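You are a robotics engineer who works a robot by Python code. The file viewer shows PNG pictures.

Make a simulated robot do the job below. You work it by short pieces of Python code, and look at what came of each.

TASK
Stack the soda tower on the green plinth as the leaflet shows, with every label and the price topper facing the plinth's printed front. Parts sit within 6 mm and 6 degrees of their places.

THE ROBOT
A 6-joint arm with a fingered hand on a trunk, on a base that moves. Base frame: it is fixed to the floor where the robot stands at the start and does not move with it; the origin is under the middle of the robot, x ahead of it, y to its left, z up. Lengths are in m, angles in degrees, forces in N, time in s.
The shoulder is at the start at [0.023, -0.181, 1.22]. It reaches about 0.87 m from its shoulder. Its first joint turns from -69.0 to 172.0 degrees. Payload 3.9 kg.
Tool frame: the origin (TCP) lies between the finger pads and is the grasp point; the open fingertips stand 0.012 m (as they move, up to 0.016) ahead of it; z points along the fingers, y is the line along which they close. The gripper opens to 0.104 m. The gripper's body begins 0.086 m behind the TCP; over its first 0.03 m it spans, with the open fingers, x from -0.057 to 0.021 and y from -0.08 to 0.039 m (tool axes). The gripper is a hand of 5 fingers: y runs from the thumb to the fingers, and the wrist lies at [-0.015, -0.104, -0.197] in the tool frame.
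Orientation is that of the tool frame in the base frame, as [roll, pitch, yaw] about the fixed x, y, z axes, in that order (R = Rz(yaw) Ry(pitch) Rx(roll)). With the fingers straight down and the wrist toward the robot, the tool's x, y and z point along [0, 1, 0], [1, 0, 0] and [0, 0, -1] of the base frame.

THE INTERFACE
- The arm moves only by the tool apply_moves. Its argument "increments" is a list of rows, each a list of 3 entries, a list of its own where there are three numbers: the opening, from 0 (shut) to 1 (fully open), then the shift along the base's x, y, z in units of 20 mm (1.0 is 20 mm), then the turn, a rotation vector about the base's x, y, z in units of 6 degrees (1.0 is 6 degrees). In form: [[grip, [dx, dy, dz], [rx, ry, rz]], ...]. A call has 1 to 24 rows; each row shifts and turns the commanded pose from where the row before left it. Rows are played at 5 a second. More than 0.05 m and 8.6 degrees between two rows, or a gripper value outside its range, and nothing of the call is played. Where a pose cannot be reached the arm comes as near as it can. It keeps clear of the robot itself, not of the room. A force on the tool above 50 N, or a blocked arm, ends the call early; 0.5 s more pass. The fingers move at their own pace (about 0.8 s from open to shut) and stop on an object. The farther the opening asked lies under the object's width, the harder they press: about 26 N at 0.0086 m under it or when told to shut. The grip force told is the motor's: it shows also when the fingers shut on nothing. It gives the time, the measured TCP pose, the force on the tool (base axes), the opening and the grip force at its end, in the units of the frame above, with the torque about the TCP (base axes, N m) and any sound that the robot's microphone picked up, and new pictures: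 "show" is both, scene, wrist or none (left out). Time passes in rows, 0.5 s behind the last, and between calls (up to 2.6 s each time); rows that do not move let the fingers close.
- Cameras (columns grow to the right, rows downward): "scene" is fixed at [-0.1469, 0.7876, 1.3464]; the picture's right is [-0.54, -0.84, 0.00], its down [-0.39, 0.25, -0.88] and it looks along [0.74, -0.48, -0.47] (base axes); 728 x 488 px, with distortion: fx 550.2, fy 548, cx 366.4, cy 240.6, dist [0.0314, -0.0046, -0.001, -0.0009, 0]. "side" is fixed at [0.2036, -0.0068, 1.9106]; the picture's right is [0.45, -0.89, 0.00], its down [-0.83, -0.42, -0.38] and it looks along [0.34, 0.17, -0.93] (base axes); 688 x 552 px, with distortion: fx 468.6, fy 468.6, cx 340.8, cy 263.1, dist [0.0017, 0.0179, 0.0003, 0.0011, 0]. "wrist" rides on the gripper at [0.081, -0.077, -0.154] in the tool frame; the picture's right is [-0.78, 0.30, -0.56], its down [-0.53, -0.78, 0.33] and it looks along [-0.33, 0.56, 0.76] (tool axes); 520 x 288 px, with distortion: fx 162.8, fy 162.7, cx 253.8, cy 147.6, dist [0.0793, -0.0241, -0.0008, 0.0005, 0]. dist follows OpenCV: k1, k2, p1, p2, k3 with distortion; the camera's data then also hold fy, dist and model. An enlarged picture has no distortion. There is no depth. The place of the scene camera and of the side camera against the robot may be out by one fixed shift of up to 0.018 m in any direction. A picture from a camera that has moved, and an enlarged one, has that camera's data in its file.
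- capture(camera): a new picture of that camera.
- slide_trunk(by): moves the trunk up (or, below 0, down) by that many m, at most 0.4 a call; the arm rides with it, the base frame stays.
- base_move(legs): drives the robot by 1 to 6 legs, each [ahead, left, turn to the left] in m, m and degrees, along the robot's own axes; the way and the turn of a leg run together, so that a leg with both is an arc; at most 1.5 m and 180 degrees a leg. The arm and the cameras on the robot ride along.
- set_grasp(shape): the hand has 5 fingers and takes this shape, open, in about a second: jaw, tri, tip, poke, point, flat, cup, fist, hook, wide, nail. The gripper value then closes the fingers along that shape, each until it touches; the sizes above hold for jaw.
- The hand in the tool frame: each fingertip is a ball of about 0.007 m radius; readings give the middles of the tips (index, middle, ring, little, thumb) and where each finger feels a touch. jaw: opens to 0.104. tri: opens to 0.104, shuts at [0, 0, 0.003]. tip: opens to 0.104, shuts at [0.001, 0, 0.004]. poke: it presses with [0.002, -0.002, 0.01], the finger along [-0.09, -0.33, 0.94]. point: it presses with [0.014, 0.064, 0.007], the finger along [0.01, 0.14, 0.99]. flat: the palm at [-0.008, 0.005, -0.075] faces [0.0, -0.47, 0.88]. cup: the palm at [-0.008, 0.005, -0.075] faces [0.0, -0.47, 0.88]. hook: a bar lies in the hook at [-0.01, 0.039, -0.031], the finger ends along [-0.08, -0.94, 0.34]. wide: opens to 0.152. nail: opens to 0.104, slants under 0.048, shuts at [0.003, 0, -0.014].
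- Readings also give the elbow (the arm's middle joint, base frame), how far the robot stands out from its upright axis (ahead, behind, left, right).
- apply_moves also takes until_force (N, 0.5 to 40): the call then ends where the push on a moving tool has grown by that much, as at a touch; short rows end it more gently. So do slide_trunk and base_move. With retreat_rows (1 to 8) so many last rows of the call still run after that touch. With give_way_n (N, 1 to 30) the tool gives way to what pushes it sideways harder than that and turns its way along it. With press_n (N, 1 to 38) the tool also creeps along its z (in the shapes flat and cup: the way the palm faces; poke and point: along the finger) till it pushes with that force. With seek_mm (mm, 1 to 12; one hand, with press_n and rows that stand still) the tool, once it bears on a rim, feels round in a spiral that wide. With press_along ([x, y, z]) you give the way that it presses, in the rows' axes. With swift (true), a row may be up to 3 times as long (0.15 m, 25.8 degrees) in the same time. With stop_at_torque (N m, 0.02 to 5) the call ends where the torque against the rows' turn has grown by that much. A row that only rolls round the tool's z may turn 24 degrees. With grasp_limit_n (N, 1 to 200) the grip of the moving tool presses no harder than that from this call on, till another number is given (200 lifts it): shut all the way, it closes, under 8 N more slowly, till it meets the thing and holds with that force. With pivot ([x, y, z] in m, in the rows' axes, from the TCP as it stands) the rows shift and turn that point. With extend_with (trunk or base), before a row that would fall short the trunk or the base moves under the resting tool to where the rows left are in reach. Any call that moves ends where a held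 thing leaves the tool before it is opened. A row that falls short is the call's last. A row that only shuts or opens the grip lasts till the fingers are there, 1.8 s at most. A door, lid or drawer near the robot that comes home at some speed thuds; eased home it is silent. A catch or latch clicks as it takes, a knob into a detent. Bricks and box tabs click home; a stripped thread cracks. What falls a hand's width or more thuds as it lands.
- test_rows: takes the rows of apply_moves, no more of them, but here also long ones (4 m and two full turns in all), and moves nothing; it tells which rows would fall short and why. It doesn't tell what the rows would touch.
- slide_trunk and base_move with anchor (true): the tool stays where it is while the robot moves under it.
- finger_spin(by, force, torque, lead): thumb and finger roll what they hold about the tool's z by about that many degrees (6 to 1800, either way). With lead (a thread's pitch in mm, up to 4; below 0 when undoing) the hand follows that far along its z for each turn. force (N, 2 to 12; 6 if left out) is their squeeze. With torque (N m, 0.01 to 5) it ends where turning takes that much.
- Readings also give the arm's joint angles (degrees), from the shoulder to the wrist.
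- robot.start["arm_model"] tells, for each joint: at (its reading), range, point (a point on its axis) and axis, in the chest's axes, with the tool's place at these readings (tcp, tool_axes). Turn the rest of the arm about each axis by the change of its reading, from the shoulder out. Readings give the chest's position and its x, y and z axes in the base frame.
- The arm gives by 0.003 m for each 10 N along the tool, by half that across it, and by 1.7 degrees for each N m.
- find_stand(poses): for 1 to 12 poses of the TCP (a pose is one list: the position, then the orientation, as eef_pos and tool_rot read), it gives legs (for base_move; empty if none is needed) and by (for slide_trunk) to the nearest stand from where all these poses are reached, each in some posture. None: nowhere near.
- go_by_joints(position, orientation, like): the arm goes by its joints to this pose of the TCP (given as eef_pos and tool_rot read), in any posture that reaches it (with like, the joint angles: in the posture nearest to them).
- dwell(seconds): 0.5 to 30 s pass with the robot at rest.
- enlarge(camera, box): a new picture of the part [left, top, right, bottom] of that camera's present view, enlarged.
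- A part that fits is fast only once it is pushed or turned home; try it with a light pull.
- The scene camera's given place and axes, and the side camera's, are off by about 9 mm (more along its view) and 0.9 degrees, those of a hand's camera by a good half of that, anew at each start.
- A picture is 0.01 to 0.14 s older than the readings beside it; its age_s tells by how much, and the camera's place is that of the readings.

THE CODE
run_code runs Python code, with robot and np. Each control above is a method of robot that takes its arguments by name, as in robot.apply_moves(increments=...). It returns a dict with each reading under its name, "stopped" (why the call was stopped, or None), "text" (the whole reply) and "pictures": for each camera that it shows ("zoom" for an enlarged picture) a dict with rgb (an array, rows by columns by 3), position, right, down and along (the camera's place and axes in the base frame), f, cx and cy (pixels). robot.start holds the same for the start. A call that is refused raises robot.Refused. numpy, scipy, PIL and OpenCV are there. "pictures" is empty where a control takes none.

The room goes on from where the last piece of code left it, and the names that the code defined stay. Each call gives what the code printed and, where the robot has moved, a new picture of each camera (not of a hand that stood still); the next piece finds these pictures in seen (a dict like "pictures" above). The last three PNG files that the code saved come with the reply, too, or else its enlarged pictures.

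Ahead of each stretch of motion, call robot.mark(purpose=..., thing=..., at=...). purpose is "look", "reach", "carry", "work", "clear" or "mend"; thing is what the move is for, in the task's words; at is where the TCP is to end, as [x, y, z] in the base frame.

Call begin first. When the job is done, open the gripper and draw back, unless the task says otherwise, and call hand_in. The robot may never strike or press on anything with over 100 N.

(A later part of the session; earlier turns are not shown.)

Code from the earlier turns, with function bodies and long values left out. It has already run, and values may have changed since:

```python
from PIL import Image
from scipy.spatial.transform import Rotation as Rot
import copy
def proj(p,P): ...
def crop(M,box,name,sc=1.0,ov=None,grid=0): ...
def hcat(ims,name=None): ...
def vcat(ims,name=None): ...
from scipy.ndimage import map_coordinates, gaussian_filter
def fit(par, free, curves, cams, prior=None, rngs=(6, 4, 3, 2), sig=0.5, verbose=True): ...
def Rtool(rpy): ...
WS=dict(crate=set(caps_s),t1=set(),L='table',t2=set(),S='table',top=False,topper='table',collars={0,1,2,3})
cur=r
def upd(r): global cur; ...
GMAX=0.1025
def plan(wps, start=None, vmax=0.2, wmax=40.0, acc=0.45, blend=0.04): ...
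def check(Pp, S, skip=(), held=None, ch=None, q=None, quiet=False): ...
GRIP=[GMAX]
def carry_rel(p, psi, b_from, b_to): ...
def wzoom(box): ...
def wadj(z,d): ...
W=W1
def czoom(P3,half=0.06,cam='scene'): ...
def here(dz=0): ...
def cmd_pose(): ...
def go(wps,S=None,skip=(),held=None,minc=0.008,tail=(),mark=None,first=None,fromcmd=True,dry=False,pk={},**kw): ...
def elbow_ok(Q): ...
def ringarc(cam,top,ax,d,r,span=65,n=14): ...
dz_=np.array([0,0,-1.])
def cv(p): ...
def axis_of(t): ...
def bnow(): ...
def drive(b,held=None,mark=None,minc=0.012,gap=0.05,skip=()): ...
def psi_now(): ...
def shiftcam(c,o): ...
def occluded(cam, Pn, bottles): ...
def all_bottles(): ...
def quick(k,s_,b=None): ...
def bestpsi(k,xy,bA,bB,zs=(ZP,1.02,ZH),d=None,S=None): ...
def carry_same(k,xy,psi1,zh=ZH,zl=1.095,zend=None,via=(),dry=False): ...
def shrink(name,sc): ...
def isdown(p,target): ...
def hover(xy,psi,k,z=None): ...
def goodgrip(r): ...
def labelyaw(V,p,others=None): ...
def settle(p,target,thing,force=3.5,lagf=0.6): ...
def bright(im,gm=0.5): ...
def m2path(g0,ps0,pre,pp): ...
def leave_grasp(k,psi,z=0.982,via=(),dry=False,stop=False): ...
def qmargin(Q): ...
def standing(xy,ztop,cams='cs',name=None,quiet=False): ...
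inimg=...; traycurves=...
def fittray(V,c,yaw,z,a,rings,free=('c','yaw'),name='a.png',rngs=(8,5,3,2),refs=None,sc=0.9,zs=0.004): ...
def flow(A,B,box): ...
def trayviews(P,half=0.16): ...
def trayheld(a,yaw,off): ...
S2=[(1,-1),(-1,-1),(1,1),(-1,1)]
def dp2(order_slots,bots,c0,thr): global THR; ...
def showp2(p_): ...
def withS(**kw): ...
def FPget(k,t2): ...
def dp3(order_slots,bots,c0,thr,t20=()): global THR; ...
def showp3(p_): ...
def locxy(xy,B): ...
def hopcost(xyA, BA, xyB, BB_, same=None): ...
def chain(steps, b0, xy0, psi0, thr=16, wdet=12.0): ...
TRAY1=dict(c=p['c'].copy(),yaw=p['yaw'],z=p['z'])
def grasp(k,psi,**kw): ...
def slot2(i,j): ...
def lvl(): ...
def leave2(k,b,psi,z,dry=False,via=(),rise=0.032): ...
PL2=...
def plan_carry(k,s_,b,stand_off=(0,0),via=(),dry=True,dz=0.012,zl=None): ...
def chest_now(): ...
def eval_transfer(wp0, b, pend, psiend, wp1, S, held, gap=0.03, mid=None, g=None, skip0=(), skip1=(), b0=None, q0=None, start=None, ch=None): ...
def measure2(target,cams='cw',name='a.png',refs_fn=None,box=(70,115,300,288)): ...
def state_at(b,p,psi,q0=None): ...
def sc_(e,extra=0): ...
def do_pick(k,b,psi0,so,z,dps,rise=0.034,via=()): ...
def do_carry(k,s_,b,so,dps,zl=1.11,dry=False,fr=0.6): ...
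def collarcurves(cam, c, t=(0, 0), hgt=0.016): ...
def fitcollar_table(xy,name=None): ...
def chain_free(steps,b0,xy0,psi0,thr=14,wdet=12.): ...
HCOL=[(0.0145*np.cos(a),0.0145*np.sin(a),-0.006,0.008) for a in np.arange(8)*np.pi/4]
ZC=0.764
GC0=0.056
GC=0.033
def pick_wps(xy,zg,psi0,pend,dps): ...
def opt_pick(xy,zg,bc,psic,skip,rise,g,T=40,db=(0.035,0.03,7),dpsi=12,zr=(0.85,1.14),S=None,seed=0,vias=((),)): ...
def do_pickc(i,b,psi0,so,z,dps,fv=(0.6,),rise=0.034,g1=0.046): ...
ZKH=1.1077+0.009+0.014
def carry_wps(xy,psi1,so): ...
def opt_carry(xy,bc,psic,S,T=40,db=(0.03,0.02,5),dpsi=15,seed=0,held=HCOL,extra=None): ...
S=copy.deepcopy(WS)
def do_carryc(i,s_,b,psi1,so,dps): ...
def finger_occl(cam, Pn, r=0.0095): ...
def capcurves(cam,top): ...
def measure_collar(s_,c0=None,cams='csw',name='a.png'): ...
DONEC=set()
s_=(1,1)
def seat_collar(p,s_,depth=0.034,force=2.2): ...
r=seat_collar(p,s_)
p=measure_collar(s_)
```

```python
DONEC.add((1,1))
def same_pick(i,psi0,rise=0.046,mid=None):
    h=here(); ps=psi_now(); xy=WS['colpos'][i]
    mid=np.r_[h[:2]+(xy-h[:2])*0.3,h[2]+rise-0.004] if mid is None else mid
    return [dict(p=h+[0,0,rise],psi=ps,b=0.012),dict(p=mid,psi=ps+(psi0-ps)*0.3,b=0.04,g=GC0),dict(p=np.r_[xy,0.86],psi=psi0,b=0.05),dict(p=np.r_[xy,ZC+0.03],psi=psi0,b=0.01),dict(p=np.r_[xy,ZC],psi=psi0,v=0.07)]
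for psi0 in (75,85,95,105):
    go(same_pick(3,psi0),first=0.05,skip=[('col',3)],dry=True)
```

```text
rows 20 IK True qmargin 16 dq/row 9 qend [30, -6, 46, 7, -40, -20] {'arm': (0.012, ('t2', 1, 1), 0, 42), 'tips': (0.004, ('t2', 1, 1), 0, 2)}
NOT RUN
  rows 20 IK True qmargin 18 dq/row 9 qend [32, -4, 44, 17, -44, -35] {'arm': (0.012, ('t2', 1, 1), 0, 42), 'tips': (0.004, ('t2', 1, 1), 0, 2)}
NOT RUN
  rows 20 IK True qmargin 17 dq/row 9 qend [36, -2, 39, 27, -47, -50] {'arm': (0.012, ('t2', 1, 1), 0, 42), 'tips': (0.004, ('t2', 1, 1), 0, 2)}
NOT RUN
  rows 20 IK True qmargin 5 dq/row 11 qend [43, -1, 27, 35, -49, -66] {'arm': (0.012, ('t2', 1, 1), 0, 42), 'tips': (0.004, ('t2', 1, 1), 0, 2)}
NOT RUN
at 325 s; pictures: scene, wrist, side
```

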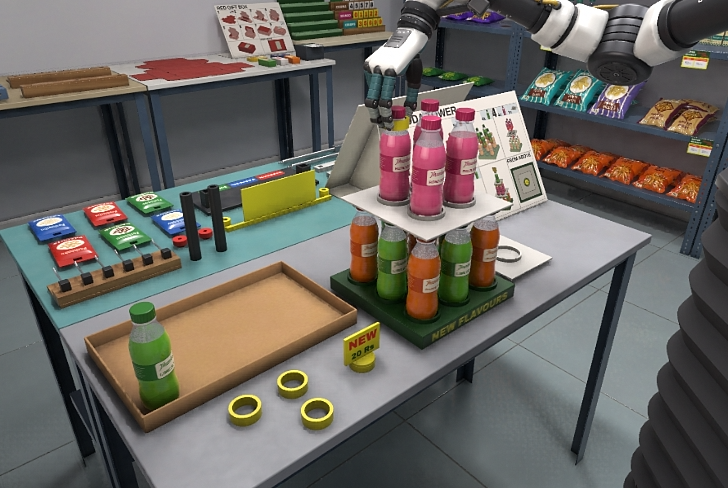

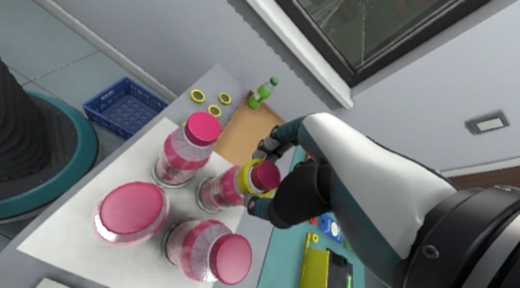

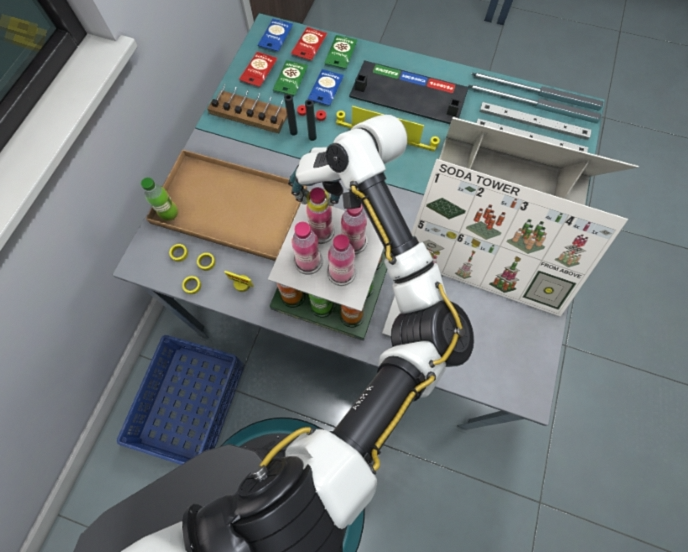

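```python
wp=same_pick(3,88.)
Pp=plan(wp,dict(p=cmd_pose(),psi=psi_now(),g=0.05)); ok,Qs,out=check(Pp,WS,skip=[('col',3),('t2',1,1),'table']); ok,Qs2,out2=check(Pp[4:],WS,skip=[('col',3),'table',('col',2),('col',0)],q=Qs[8]); print(elbow_ok(Qs).min())
if ok and out['arm'][0]>0.018 and out2['arm'][0]>0.02 and elbow_ok(Qs).min()>0.01:
    r=go(wp,first=0.05,skip=[('col',3)],tail=[GC],mark=('reach','yellow collar'))
    Image.fromarray(czoom(PL2[(1,1)]-[0,0,0.02],0.05)['rgb']).save('a.png'); Image.fromarray(czoom(here(),0.05)['rgb']).save('b.png')
    standing(slot2(1,1),lvl()[1],'cs')
```

```text
rows 19 IK True qmargin 19 dq/row 9 qend [33, -3, 43, 20, -45, -40] {'arm': (0.012, ('t2', 1, -1), 0, 31), 'tips': (0.015, ('t2', 1, -1), 0, 2)}
  rows 15 IK True qmargin 19 dq/row 9 qend [33, -3, 43, 20, -45, -40] {'arm': (0.037, 'topper', 30, 30), 'tips': (0.016, ('t2', 1, 1), 0, 2)}
0.0173578947980447
at 325 s; pictures: scene, wrist, side
```

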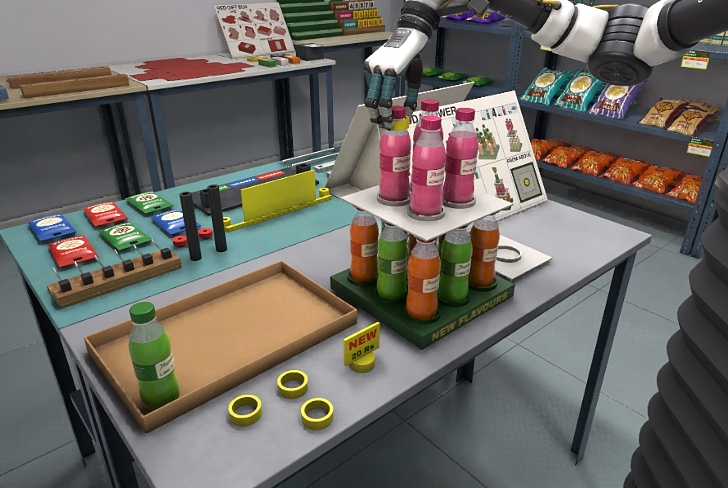

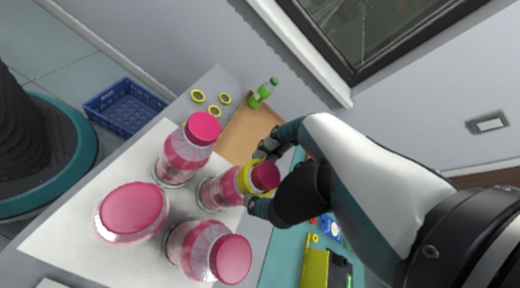

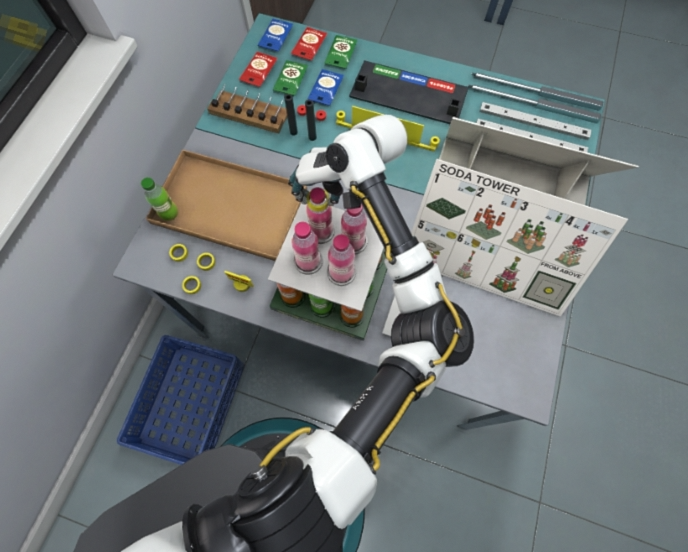

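```python
r=go(wp,first=0.049,skip=[('col',3)],tail=[GC],mark=('reach','yellow collar'))
standing(slot2(1,1),lvl()[1],'cs')
Image.fromarray(czoom(PL2[(1,1)]-[0,0,0.02],0.05)['rgb']).save('a.png'); Image.fromarray(czoom(here(),0.05)['rgb']).save('b.png')
def same_carry(s_,psi1,mid=None):
    h=here(); ps=psi_now(); xy=PL2[s_][:2]; mid=np.r_[xy+(h[:2]-xy)*0.3,ZKH+0.012] if mid is None else mid
    return [dict(p=h+[0,0,0.11],psi=ps,b=0.06),dict(p=mid,psi=ps+(psi1-ps)*0.7,b=0.04),dict(p=np.r_[xy+(h[:2]-xy)*0.02,ZKH+0.007],psi=psi1,b=0.008),dict(p=np.r_[xy,ZKH],psi=psi1)]
S=copy.deepcopy(WS); S['colpos'].pop(3)
for psi1 in (30,40,50,110,120,130):
    print(psi1); go(same_carry((-1,1),psi1),S=S,held=HCOL,skip=['table'],dry=True)
```

```text
rows 20 IK True qmargin 19 dq/row 9 qend [33, -3, 43, 20, -45, -40] {'arm': (0.012, ('t2', 1, 1), 0, 42), 'tips': (0.004, ('t2', 1, 1), 0, 2)}
t 331.3 tcp [0.3811, 0.527, 0.7642] rot [179.8, -0.2, 178.3] psi 88.3 F [-0.8, 0.7, 0.4] gap 0.0349 gf 12.3 q [32.5, -3.4, 0.0, 44.4, 20.4, -45.4, -39.7] base [-0.0465, 0.1121, 57.7] ch [-0.0592, 0.0834, 1.3463]  
    ['touch: [[0.007, 0.0219, 0.004], [-0.0083, 0.0233, 0.0045], -, -, [-0.0001, -0.018, 0.0024]]', "joints allow a turn about the tool's z of: [80.0, -20.0]"]
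   target [ 0.3806  0.5267  0.764  88.    ] err [0.0005 0.0003 0.0002]
standing [0.5955 0.2502 1.1076] off mm [ 2.2 -0.3 -0.1] label {'cL': -1.1, 'sR': -0.3}
30
  rows 16 IK False qmargin 6 dq/row 22 qend [1, 68, 131, 41, -89, 62] {'arm': (0.031, ('col', 2), 0, 42), 'tips': (0.013, ('t2', -1, 1), 32, 2), 'held': (0.009, ('t2', -1, 1), 32, 0)}
NOT RUN
40
  rows 16 IK False qmargin -6 dq/row 33 qend [4, 65, 130, 46, -88, 50] {'arm': (0.029, ('t2', -1, 1), 32, 40), 'tips': (0.013, ('t2', -1, 1), 32, 2), 'held': (0.009, ('t2', -1, 1), 32, 0)}
NOT RUN
50
  rows 16 IK False qmargin -12 dq/row 50 qend [-8, 90, 129, 58, -61, 53] {'arm': (0.031, ('col', 2), 0, 42), 'tips': (0.013, ('t2', -1, 1), 32, 2), 'held': (0.009, ('t2', -1, 1), 32, 0)}
NOT RUN
110
  rows 16 IK True qmargin -4 dq/row 14 qend [5, 84, 108, 108, -66, -38] {'arm': (0.031, ('col', 2), 0, 42), 'tips': (0.013, ('t2', -1, 1), 32, 1), 'held': (0.009, ('t2', -1, 1), 32, 0)}
NOT RUN
120
  rows 16 IK True qmargin 8 dq/row 11 qend [16, 72, 103, 103, -84, -45] {'arm': (0.031, ('col', 2), 0, 42), 'tips': (0.013, ('t2', -1, 1), 32, 1), 'held': (0.009, ('t2', -1, 1), 32, 0)}
NOT RUN
130
  rows 16 IK True qmargin 13 dq/row 11 qend [24, 65, 99, 101, -97, -53] {'arm': (0.031, ('col', 2), 0, 42), 'tips': (0.013, ('t2', -1, 1), 32, 1), 'held': (0.009, ('t2', -1, 1), 32, 0)}
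NOT RUN
at 331 s; pictures: scene, wrist, side, a.png, b.png
```

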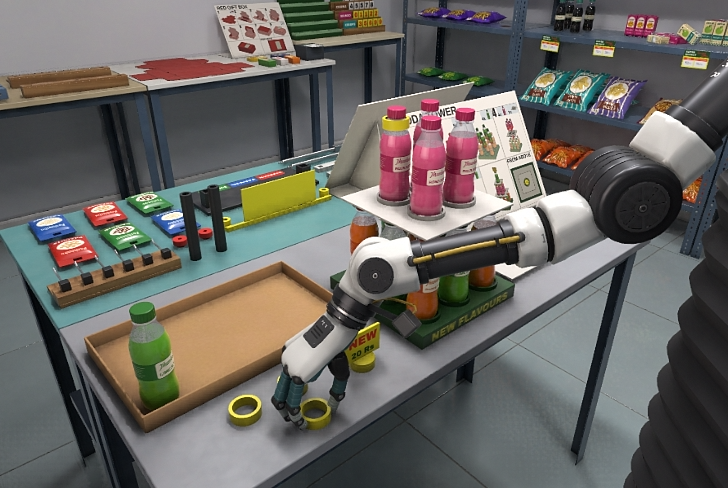

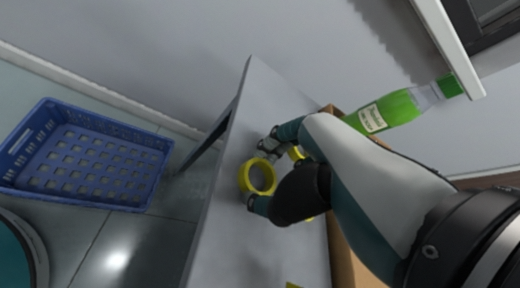

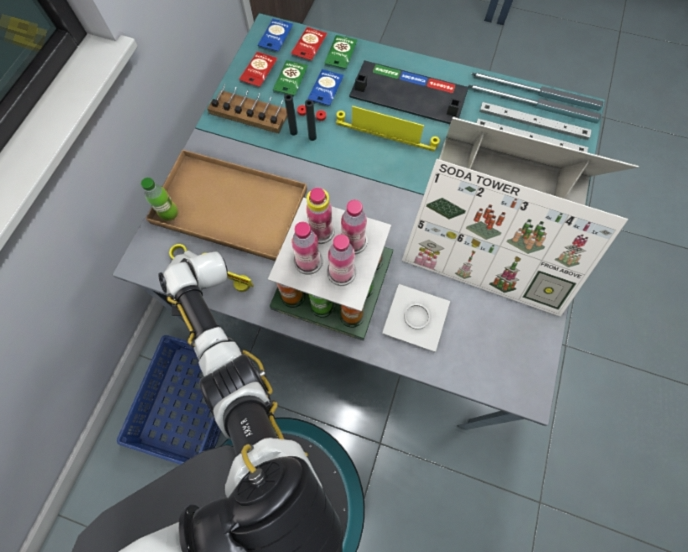

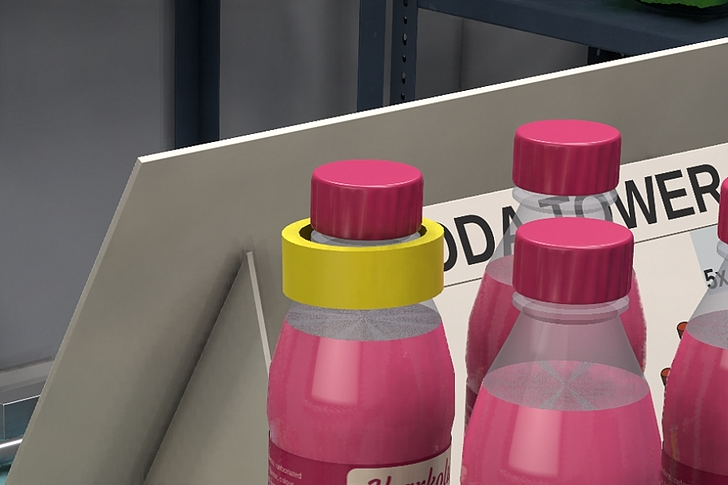

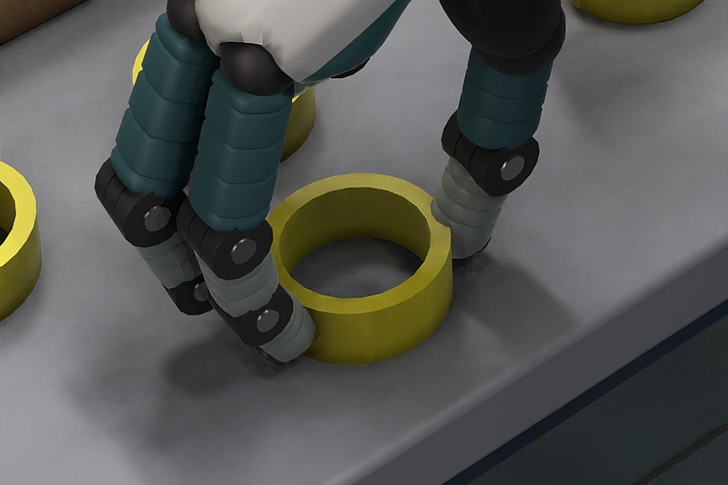

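```python
s_=(-1,1); WS['colpos'].pop(3)
r=go(same_carry(s_,133.),held=HCOL,skip=['table'],mark=('carry','yellow collar'))
if r and not r['stopped']: p=measure_collar(s_)
```

```text
rows 16 IK True qmargin 12 dq/row 10 qend [25, 63, 98, 101, -100, -55] {'arm': (0.031, ('col', 2), 0, 42), 'tips': (0.013, ('t2', -1, 1), 32, 1), 'held': (0.009, ('t2', -1, 1), 32, 0)}
t 335.2 tcp [0.5181, 0.239, 1.1318] rot [179.9, -0.2, -137.5] psi 132.5 F [-0.1, -0.1, 0.1] gap 0.037 gf 9.6 q [25.7, 63.0, 0.0, 98.8, 101.0, -100.3, -53.8] base [-0.0465, 0.1121, 57.7] ch [-0.0572, 0.0815, 1.3457]  
    ['touch: [[0.006, 0.0223, 0.0051], [-0.0075, 0.0224, 0.003], -, -, [-0.0014, -0.0181, 0.0028]]', "joints allow a turn about the tool's z of: [20.0, -10.0]"]
   target [  0.5167   0.2403   1.1307 133.    ] err [ 0.0014 -0.0013  0.0011]
   o [-2.3 -1.6  1.2] cmd-meas [-1.8  1.1 -0.9] tilt [-5.9 -4.7] top-cap [ 2.   0.7 24.7] foot-cap [ 0.4 -0.5  8.8] top-tcp [ 3.   3.7 -0.7]
at 335 s; pictures: scene, wrist, side, a.png
```

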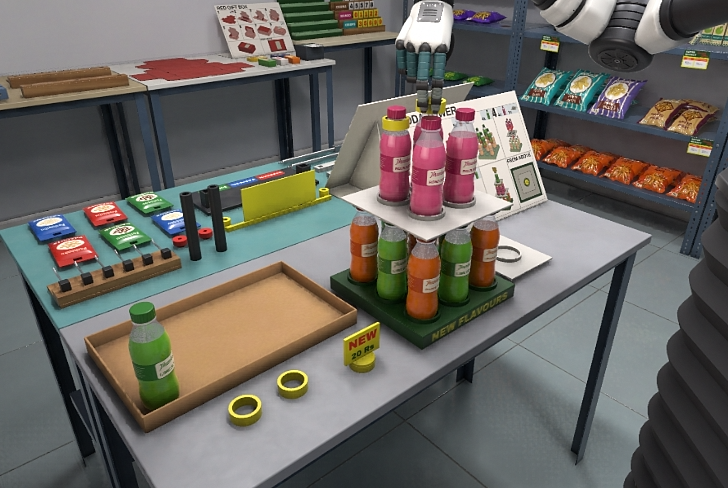

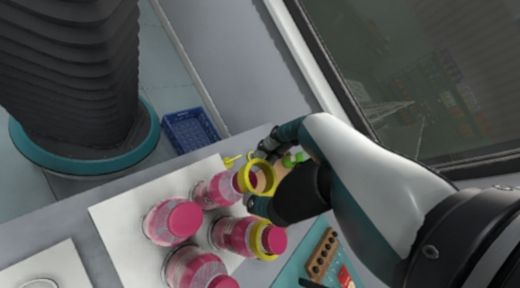

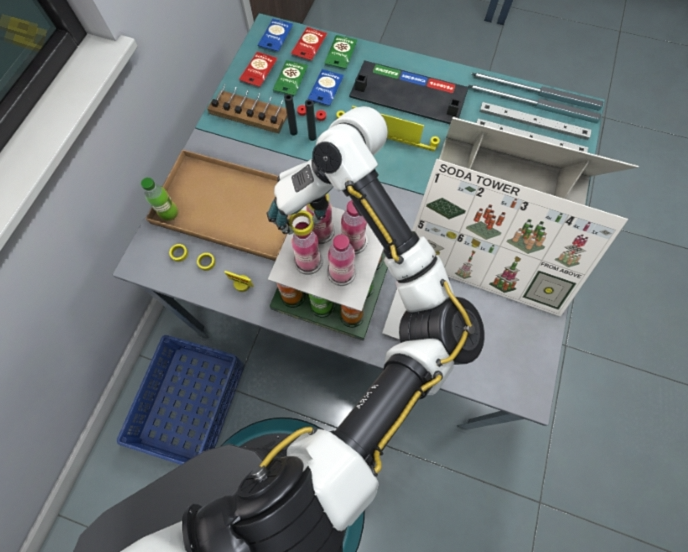

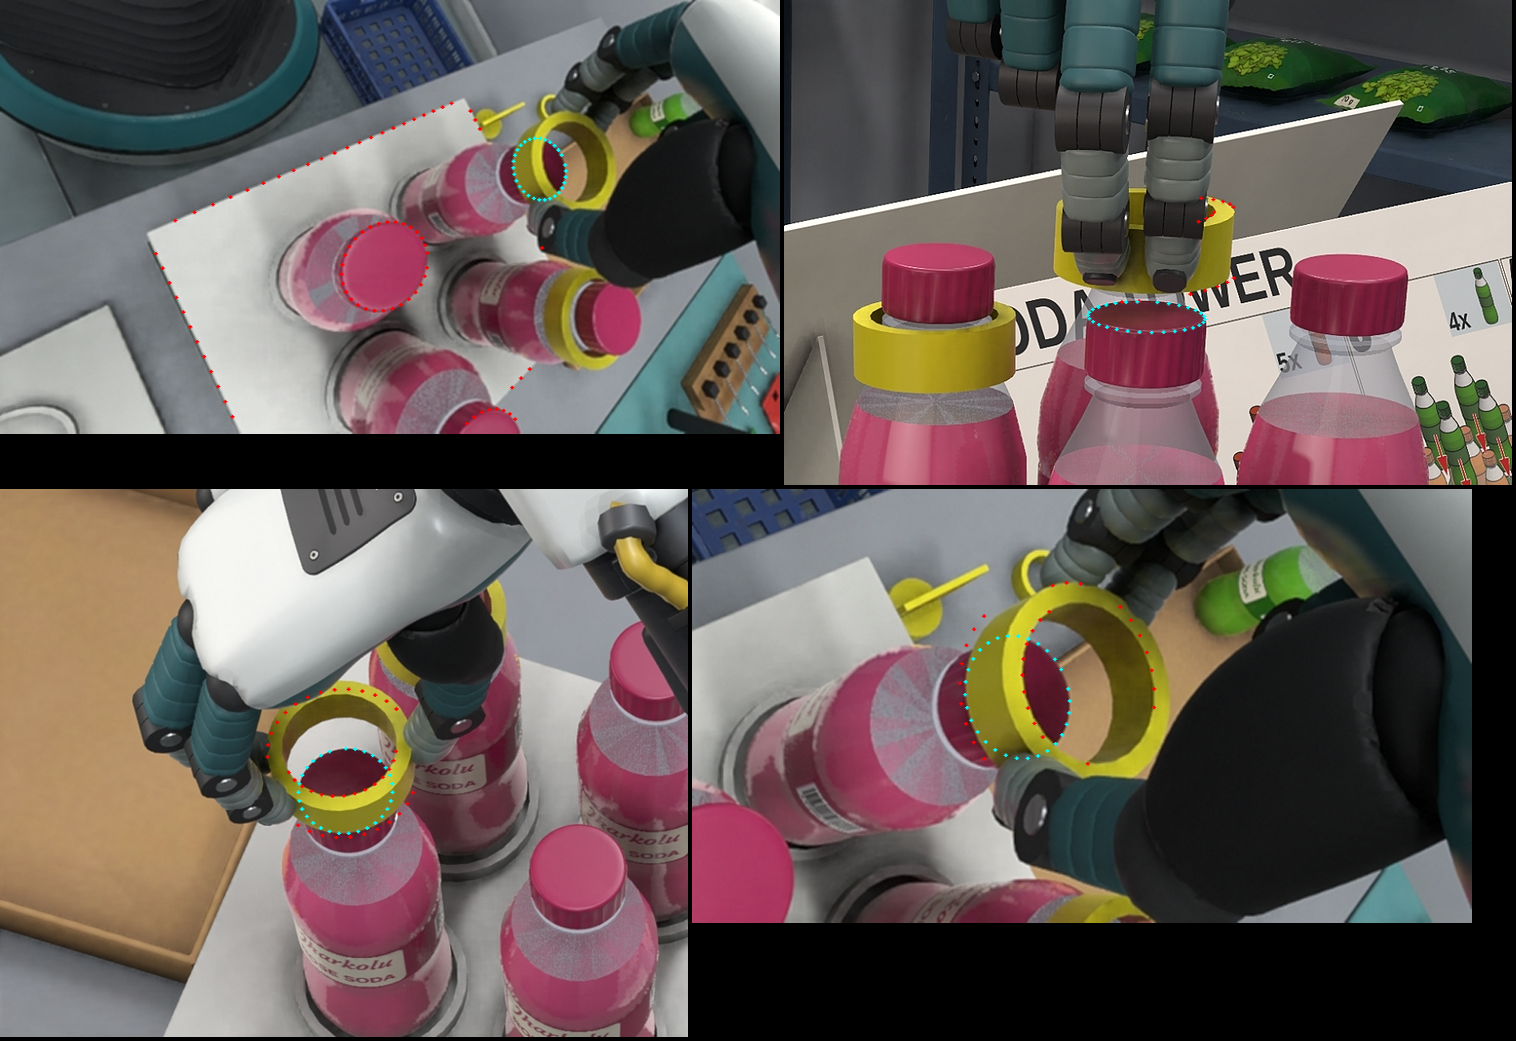

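```python
def yellowize(cam):
    src=cam.get('src',cam); a=src['rgb'].astype(np.float32); R_,G_,B_=a[...,0],a[...,1],a[...,2]
    y=np.clip((np.minimum(R_,G_*1.1)-B_)/(np.maximum(R_,G_)+8)-0.30,0,0.4)/0.4*np.clip((G_/(R_+1)-0.70)/0.12,0,1)
    lum=a.mean(2)*y
    src['sm']=np.stack([gaussian_filter(x,0.8) for x in (y*160,lum*0.5,lum*0)]); return cam
def measure_collar(s_,cams='csw',name='a.png'):
    top=PL2[s_]; Rr=Rtool(cur['tool_rot']); V={}; cz=here(0.002)
    if 'c' in cams: V['c']=yellowize(czoom(cz-[0,0,0.01],0.05))
    if 's' in cams: V['s']=yellowize(czoom(cz-[0,0,0.01],0.05,'side'))
    V['w']=yellowize(wadj(wzoom([215,140,305,225]),W['dW'])); V['r']=wadj(wzoom([70,115,300,288]),W['dW']); others=all_bottles()
    C0=traycurves(V['r'],TRAY1['c'],TRAY1['yaw'],TRAY1['z'],W['La'],[])
    refs=[(x[0][mk],x[1][mk]) for x in C0 for mk in [x[2]&inimg(V['r'],x[0])&~occluded(V['r'],x[0],others)] if mk.any()]
    for t in S2:
        if t!=s_:
            x=capcurves(V['r'],PL2[t])[0]; mk=inimg(V['r'],x[0])&~finger_occl(V['r'],x[0])
            if mk.any(): refs.append((x[0][mk],x[1][mk]))
    p0,_=fit(dict(o=np.zeros(6)),['o'],lambda p:[('r',*x) for x in refs],lambda p:{'r':shiftcam(V['r'],p['o'])},lambda q:np.r_[q['o'][:3]/0.0015,q['o'][3:]/0.003],rngs=(6,4,2),sig=0.7,verbose=False)
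    c0=here()+Rr@[-0.003,0.001,-0.0025]+p0['o'][:3]
    def curves(cam,c,t=(0,0)):
        C=collarcurves(cam,c,t); x=C[2]; return C
    low=c0[2]<top[2]+0.004
    def vis(cam,x):
        m=x[2]&~finger_occl(cam,x[0],)&inimg(cam,x[0])
        if low:
            d=x[0]-cam['position']; L=np.linalg.norm(d,axis=1); d/=L[:,None]
            for zz in (0.004,0.011):
                s=top-[0,0,zz]; a=((s-cam['position'])*d).sum(1); m&=~((np.linalg.norm(cam['position']+a[:,None]*d-s,axis=1)<0.0175)&(a<L))
        return m
    mk={k_:[vis(V[k_],x) for x in collarcurves(V[k_],c0)] for k_ in V if k_!='r'}
    cm=lambda p:{k_:(shiftcam(c_,p['o']) if k_ in 'wr' else c_) for k_,c_ in V.items()}
    def cv(p):
        Cm=cm(p); return [('r',*x) for x in refs]+[(k_,x[0][m],x[1][m]) for k_ in mk for x,m in zip(collarcurves(Cm[k_],p['c'],p['t']),mk[k_]) if m.any()]
    p,G=fit(dict(c=c0.copy(),t=np.zeros(2),o=p0['o'].copy()),['c','t','o'],cv,cm,lambda q:np.r_[(q['c']-c0)/0.003,q['t']/0.04,q['o'][:3]/0.0015,q['o'][3:]/0.003],rngs=(9,7,5,3,2),sig=0.9,verbose=False)
    p['ax']=axis_of(p['t']); p['foot']=p['c']+0.016*p['ax']; Cm=cm(p)
    print('   o',(p['o'][:3]*1000).round(1),'cmd-meas',((cmd_pose()-here())*1000).round(1),'tilt',np.degrees(p['t']).round(1),'top-cap',((p['c']-top)*1000).round(1),'foot-cap',((p['foot']-top)*1000).round(1),'in tool',(Rr.T@(p['c']-p['o'][:3]-here())*1000).round(1))
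    ims=[crop(Cm[k_],[0,0,999,999],None,1 if k_ in 'cs' else 1.5,[(proj(Cm[k_],G[k_][0]),(255,0,0))]+[(proj(Cm[k_],capcurves(Cm[k_],top)[0][0]),(0,255,255))]) for k_ in G]
    hcat(ims[:2],'t.png'); a_=np.array(Image.open('t.png')); hcat(ims[2:],'t.png'); b_=np.array(Image.open('t.png')); import os; os.remove('t.png'); vcat([a_,b_],name)
    return p
p=measure_collar(s_)
```

```text
o [-2.5 -1.7  1.3] cmd-meas [-1.8  1.1 -0.9] tilt [0.5 0.9] top-cap [ 2.1  0.8 27. ] foot-cap [ 2.2  1.1 11. ] in tool [-5.   0.6 -1.6]
at 335 s; pictures: scene, wrist, side, a.png
```

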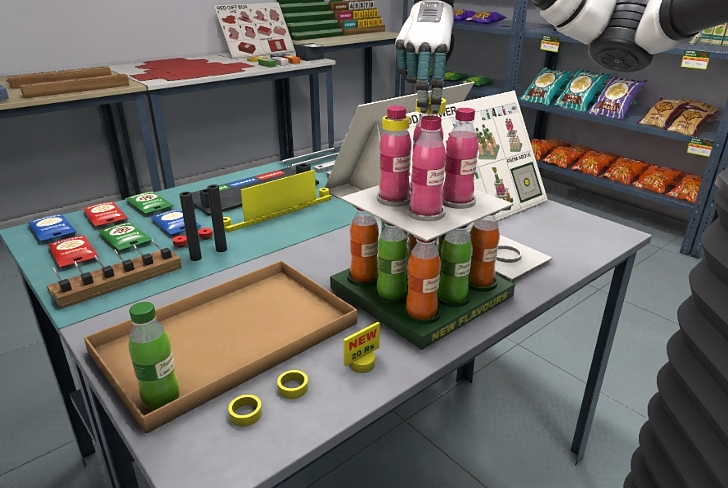

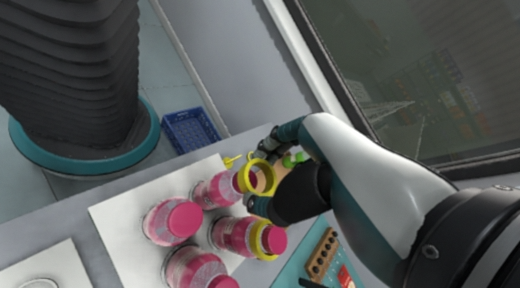

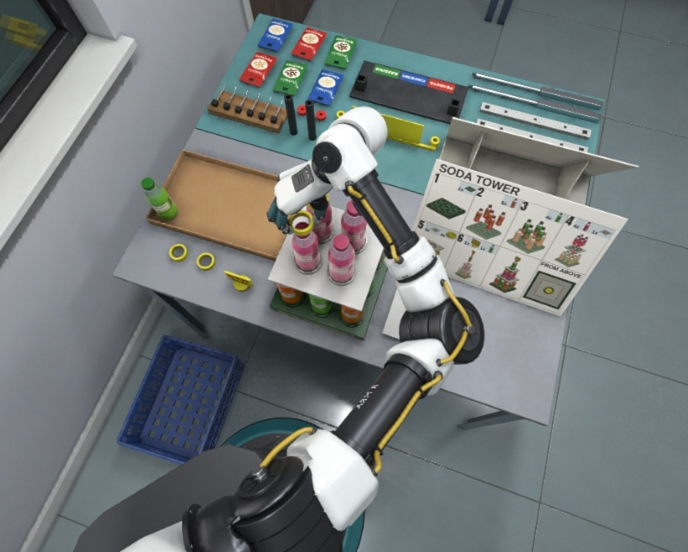

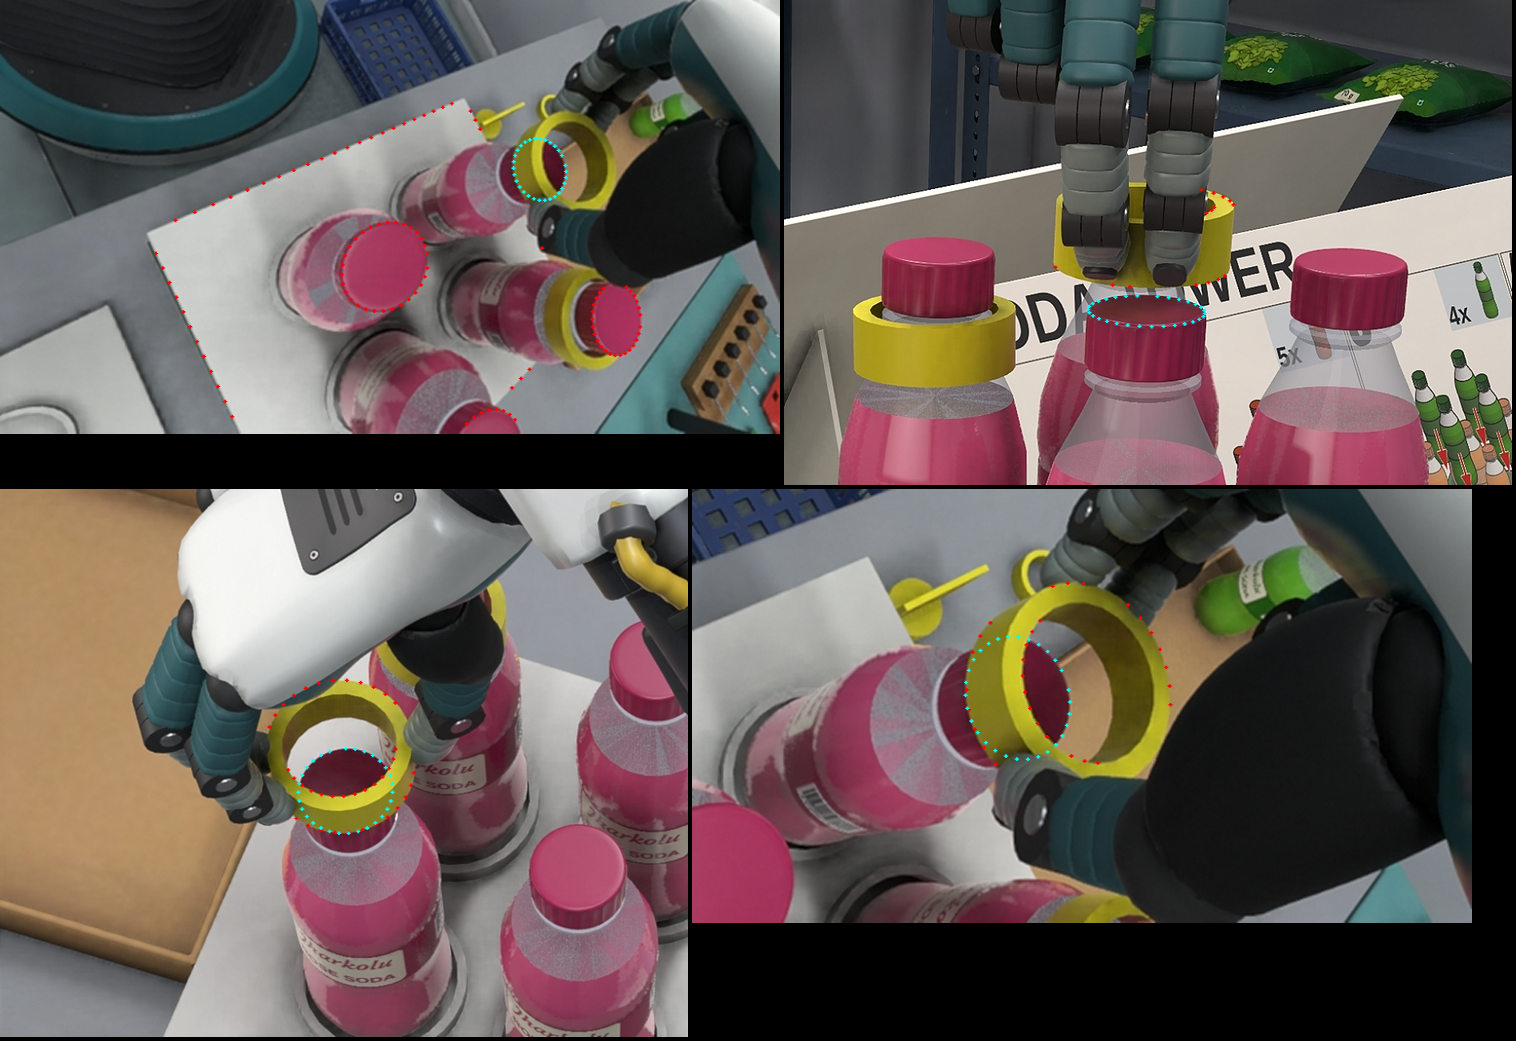

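```python
r=seat_collar(p,s_,depth=0.0335)
p=measure_collar(s_)
```

```text
tcp [0.5157, 0.2375, 1.0893] aim [0.5167 0.2377 1.0874] F [0.0, 0.4, -0.1] stopped in row 7: the force on the tool changed by as much as was asked; the commanded pose now lies on the row's line, as far along as the tool got
   o [-2.5 -1.8 -1. ] cmd-meas [-0.7  2.  -1.5] tilt [2.2 1.4] top-cap [ -0.2  -0.8 -16. ] foot-cap [  0.4  -0.4 -32. ] in tool [-5.   0.5 -3.5]
at 338 s; pictures: scene, wrist, side, a.png
```

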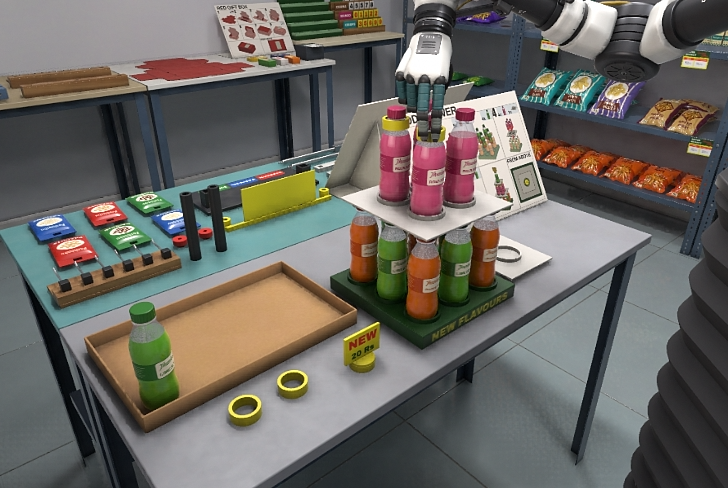

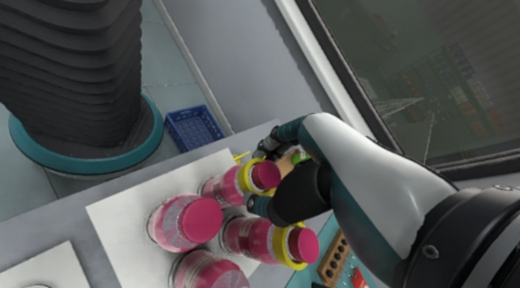

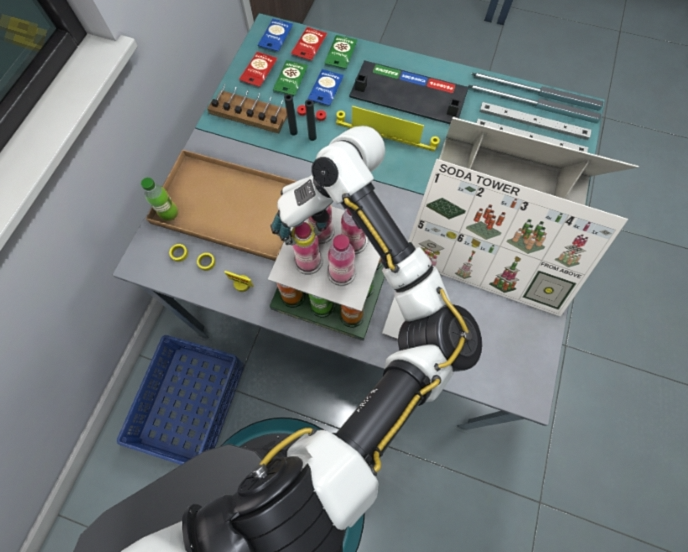

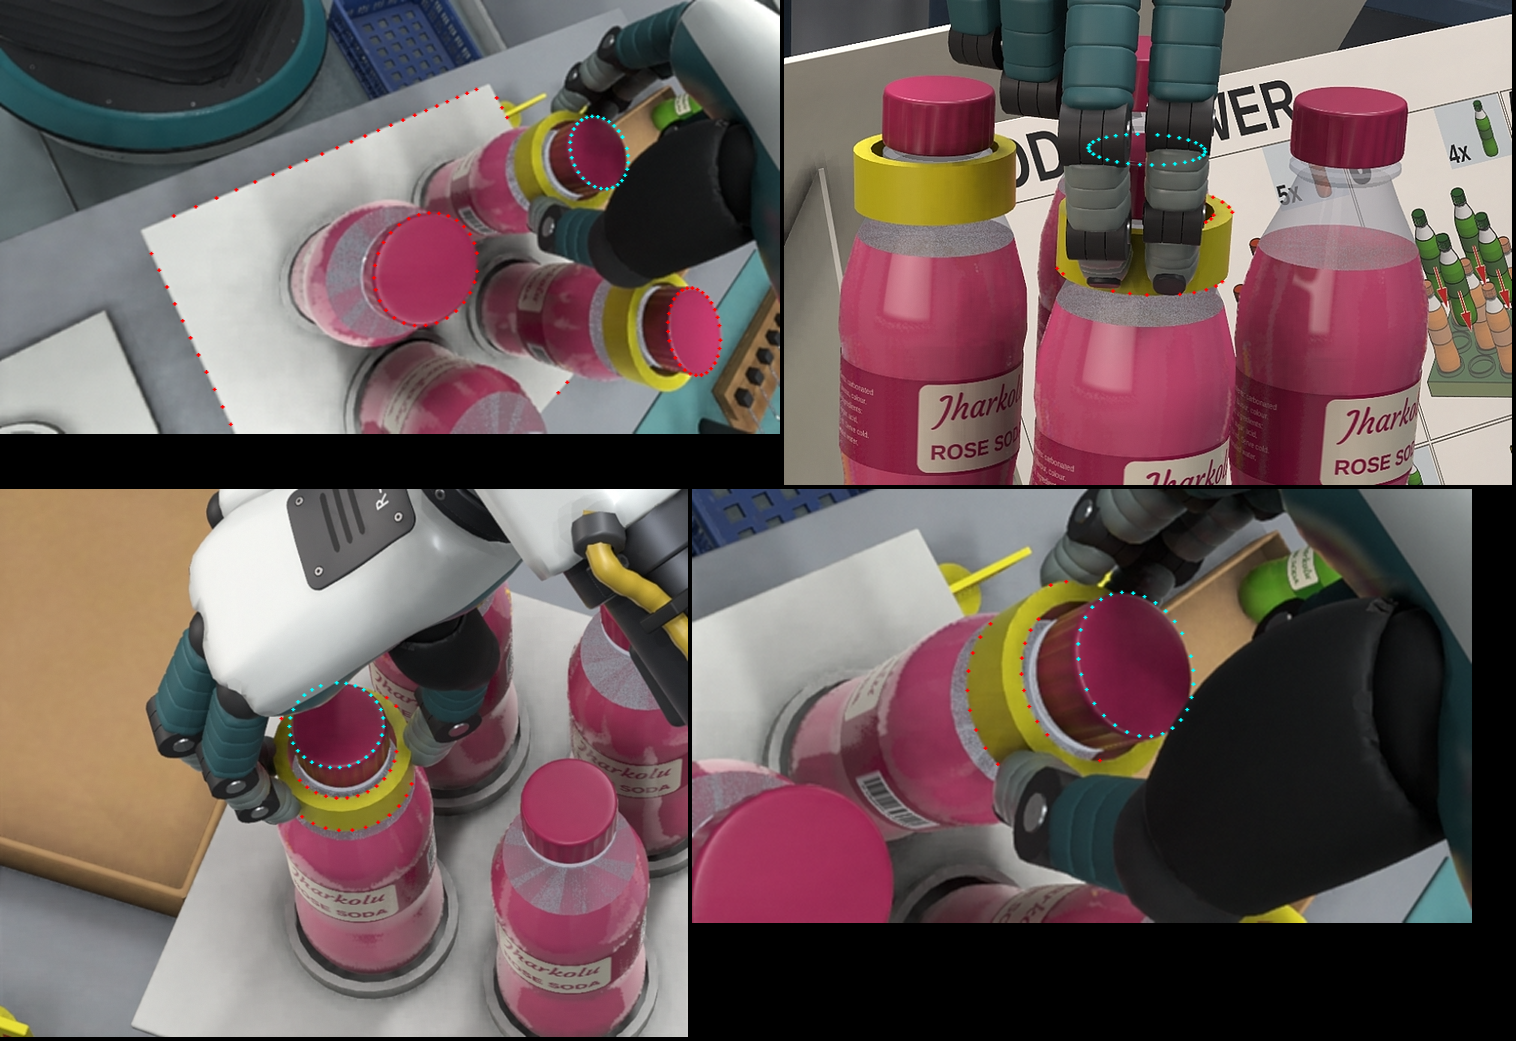

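```python
DONEC.add((-1,1))
outA=opt_pick(WS['colpos'][0],ZC,(0.03,0.115,76),88.,(('col',0),),0.046,0.05,T=45,db=(0.04,0.015,7),vias=((0.4,),(0.7,)),zr=(0.95,1.14))
```

```text
690
(62.3, array([ 0.048,  0.118, 72.897]), 84, array([ 0.018, -0.032]), 0.956, 8, (0.4,), {'drive': 0.054, 'a': 0.011, 'c': 0.022, 'held': 1, 'heldA': 1, 'base': 0.031, 'qm': 16.66652557438129, 'qe': 21.711622623213238, 'el': 0.046820676055012195, 'rows': (14, 9), 'pre': array([0.471, 0.448, 0.956]), 'pp': np.float64(77.5), 'qend': array([ 31.,   2.,  44.,  15., -40., -20.])})
(61.9, array([ 0.047,  0.12 , 73.913]), 89, array([ 0.02 , -0.019]), 1.006, 5, (0.4,), {'drive': 0.08, 'a': 0.011, 'c': 0.022, 'held': 1, 'heldA': 1, 'base': 0.031, 'qm': 16.401412356689036, 'qe': 23.22410258057039, 'el': 0.05788315380404857, 'rows': (13, 10), 'pre': array([0.482, 0.448, 1.006]), 'pp': np.float64(77.7), 'qend': array([ 31.,   4.,  45.,  20., -42., -27.])})
(61.5, array([ 0.027,  0.119, 73.735]), 80, array([ 0.003, -0.036]), 1.039, 6, (0.4,), {'drive': 0.099, 'a': 0.011, 'c': 0.022, 'held': 1, 'heldA': 1, 'base': 0.031, 'qm': 16.63720064153815, 'qe': 20.353119951505654, 'el': 0.05737740241856917, 'rows': (13, 11), 'pre': array([0.479, 0.433, 1.039]), 'pp': np.float64(69.8), 'qend': array([ 32.,   4.,  42.,  13., -38., -15.])})
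(61.5, array([ 0.057,  0.104, 79.959]), 100, array([ 0.006, -0.023]), 1.001, -6, (0.4,), {'drive': 0.054, 'a': 0.011, 'c': 0.021, 'held': 1, 'heldA': 1, 'base': 0.031, 'qm': 16.633399907445458, 'qe': 24.24954535727811, 'el': 0.09256714298771043, 'rows': (13, 10), 'pre': array([0.497, 0.41 , 1.001]), 'pp': np.float64(71.4), 'qend': array([ 30.,  10.,  46.,  32., -46., -39.])})
at 338 s; pictures: none, as the robot has not moved
```

```python
r=do_pickc(0,(0.048,0.113,76.),93.,np.array([0.015,-0.02]),1.01,3,fv=(0.4,),rise=0.046,g1=0.049)
if r and not r['stopped']:
    standing(slot2(-1,1),lvl()[1],'cs')
    Image.fromarray(czoom(PL2[(-1,1)]-[0,0,0.02],0.05)['rgb']).save('a.png'); Image.fromarray(czoom(here(),0.05)['rgb']).save('b.png')
    S=copy.deepcopy(WS); S['colpos'].pop(0)
    outB=opt_carry(PL2[(1,-1)][:2],(-0.01,0.06,52),70.,S,T=45,db=(0.06,0.05,8),dpsi=45)
```

```text
{'drive': 0.073, 'a': 0.011, 'c': 0.021, 'held': 1, 'heldA': 1, 'base': 0.031, 'qm': 16.68131685693959, 'qe': 22.61139853215169, 'el': 0.07106624133914993, 'rows': (12, 11), 'pre': array([0.49 , 0.436, 1.01 ]), 'pp': np.float64(77.7), 'qend': array([ 31.,   7.,  45.,  25., -43., -32.])}
  rows 12 IK True qmargin 16 dq/row 13 qend [29, 15, 93, 26, -87, -16] {'arm': (0.01, ('t2', -1, 1), 0, 42), 'tips': (0.003, ('t2', -1, 1), 0, 2)}
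t 341.4 tcp [0.4909, 0.4366, 1.0108] rot [-179.7, -0.1, 167.8] psi 77.8 F [0.0, -0.4, -0.4] gap 0.056 gf 0.0 q [28.9, 14.8, 0.0, 93.9, 26.6, -87.5, -15.8] base [-0.0465, 0.1121, 57.7] ch [-0.0599, 0.0839, 1.3465]  
    ["joints allow a turn about the tool's z of: [150.0, -80.0]"]
   target [ 0.4904  0.4359  1.01   77.7   ] err [0.0005 0.0007 0.0008]
  base leg [ 0.038 -0.087 18.3  ] tcp end [0.452 0.589 1.013] {'arm': (0.078, ('t2', -1, 1), 20, 5), 'tips': (0.105, 'L', 0, 2), 'base': 0.031}
t 343.3 tcp [0.4566, 0.5885, 1.0091] rot [-179.6, -0.2, -173.7] psi 96.3 F [0.1, -0.5, -0.1] gap 0.056 gf 0.0 q [29.0, 14.9, 0.0, 93.8, 26.7, -87.4, -15.9] base [0.0464, 0.1069, 76.1] ch [0.0461, 0.0808, 1.3452]  
  rows 10 IK True qmargin 23 dq/row 9 qend [32, 7, 45, 25, -43, -32] {'arm': (0.02, ('col', 2), 20, 31), 'tips': (0.013, ('col', 2), 20, 2)}
t 347.0 tcp [0.441, 0.61, 0.765] rot [179.9, 0.0, -176.9] psi 93.1 F [0.5, -0.2, -0.3] gap 0.0347 gf 9.8 q [31.1, 6.7, 0.0, 45.7, 24.7, -43.5, -31.6] base [0.0463, 0.1069, 76.1] ch [0.044, 0.0809, 1.3463]  
    ['touch: [[0.0079, 0.0205, 0.0034], [-0.0092, 0.0211, 0.0043], -, -, [-0.0004, -0.0205, 0.0029]]', "joints allow a turn about the tool's z of: [80.0, -20.0]"]
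   target [ 0.441  0.609  0.764 93.   ] err [-0.     0.001  0.001]
standing [0.5168 0.2399 1.1077] off mm [ 0.9 -0.2 -0. ] label {'cL': -0.3, 'sR': 0.2}
502
(64.6, array([-0.053,  0.07 , 51.013]), 73, array([-0.011,  0.173]), -16, {'drive': 0.063, 'a': 0.023, 'c': 0.035, 'held': 0.065, 'heldA': 0.036, 'base': 0.053, 'qm': 17.6342259060812, 'qe': 23.923201678740256, 'el': 0.07247795037001975, 'rows': (13, 7), 'pre': array([0.513, 0.632, 1.146]), 'pp': np.float64(82.3), 'qend': array([ 26.,  56.,  99.,  68., -84., -11.])})
(63.3, array([-0.062,  0.088, 50.191]), 51, array([0.022, 0.164]), -6, {'drive': 0.058, 'a': 0.023, 'c': 0.035, 'held': 0.063, 'heldA': 0.036, 'base': 0.053, 'qm': 19.575828886780016, 'qe': 23.649708630724298, 'el': 0.07247795037001975, 'rows': (13, 7), 'pre': array([0.556, 0.632, 1.146]), 'pp': np.float64(71.6), 'qend': array([ 21.,  56., 105.,  55., -82.,  12.])})
(63.0, array([-0.03 ,  0.028, 52.225]), 67, array([0.009, 0.159]), -4, {'drive': 0.05, 'a': 0.023, 'c': 0.035, 'held': 0.055, 'heldA': 0.036, 'base': 0.053, 'qm': 17.134565384630477, 'qe': 26.537303220279597, 'el': 0.07247795037001975, 'rows': (13, 7), 'pre': array([0.511, 0.646, 1.146]), 'pp': np.float64(86.5), 'qend': array([ 26.,  49., 105.,  57., -88.,  -1.])})
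(61.9, array([-0.054,  0.025, 55.842]), 88, array([0.013, 0.175]), -23, {'drive': 0.063, 'a': 0.023, 'c': 0.034, 'held': 0.069, 'heldA': 0.036, 'base': 0.053, 'qm': 19.668826378581727, 'qe': 24.13750246531115, 'el': 0.07247795037001975, 'rows': (13, 8), 'pre': array([0.564, 0.643, 1.146]), 'pp': np.float64(85.3), 'qend': array([ 30.,  56.,  92.,  74., -88., -25.])})
at 347 s; pictures: scene, wrist, side, a.png, b.png
```

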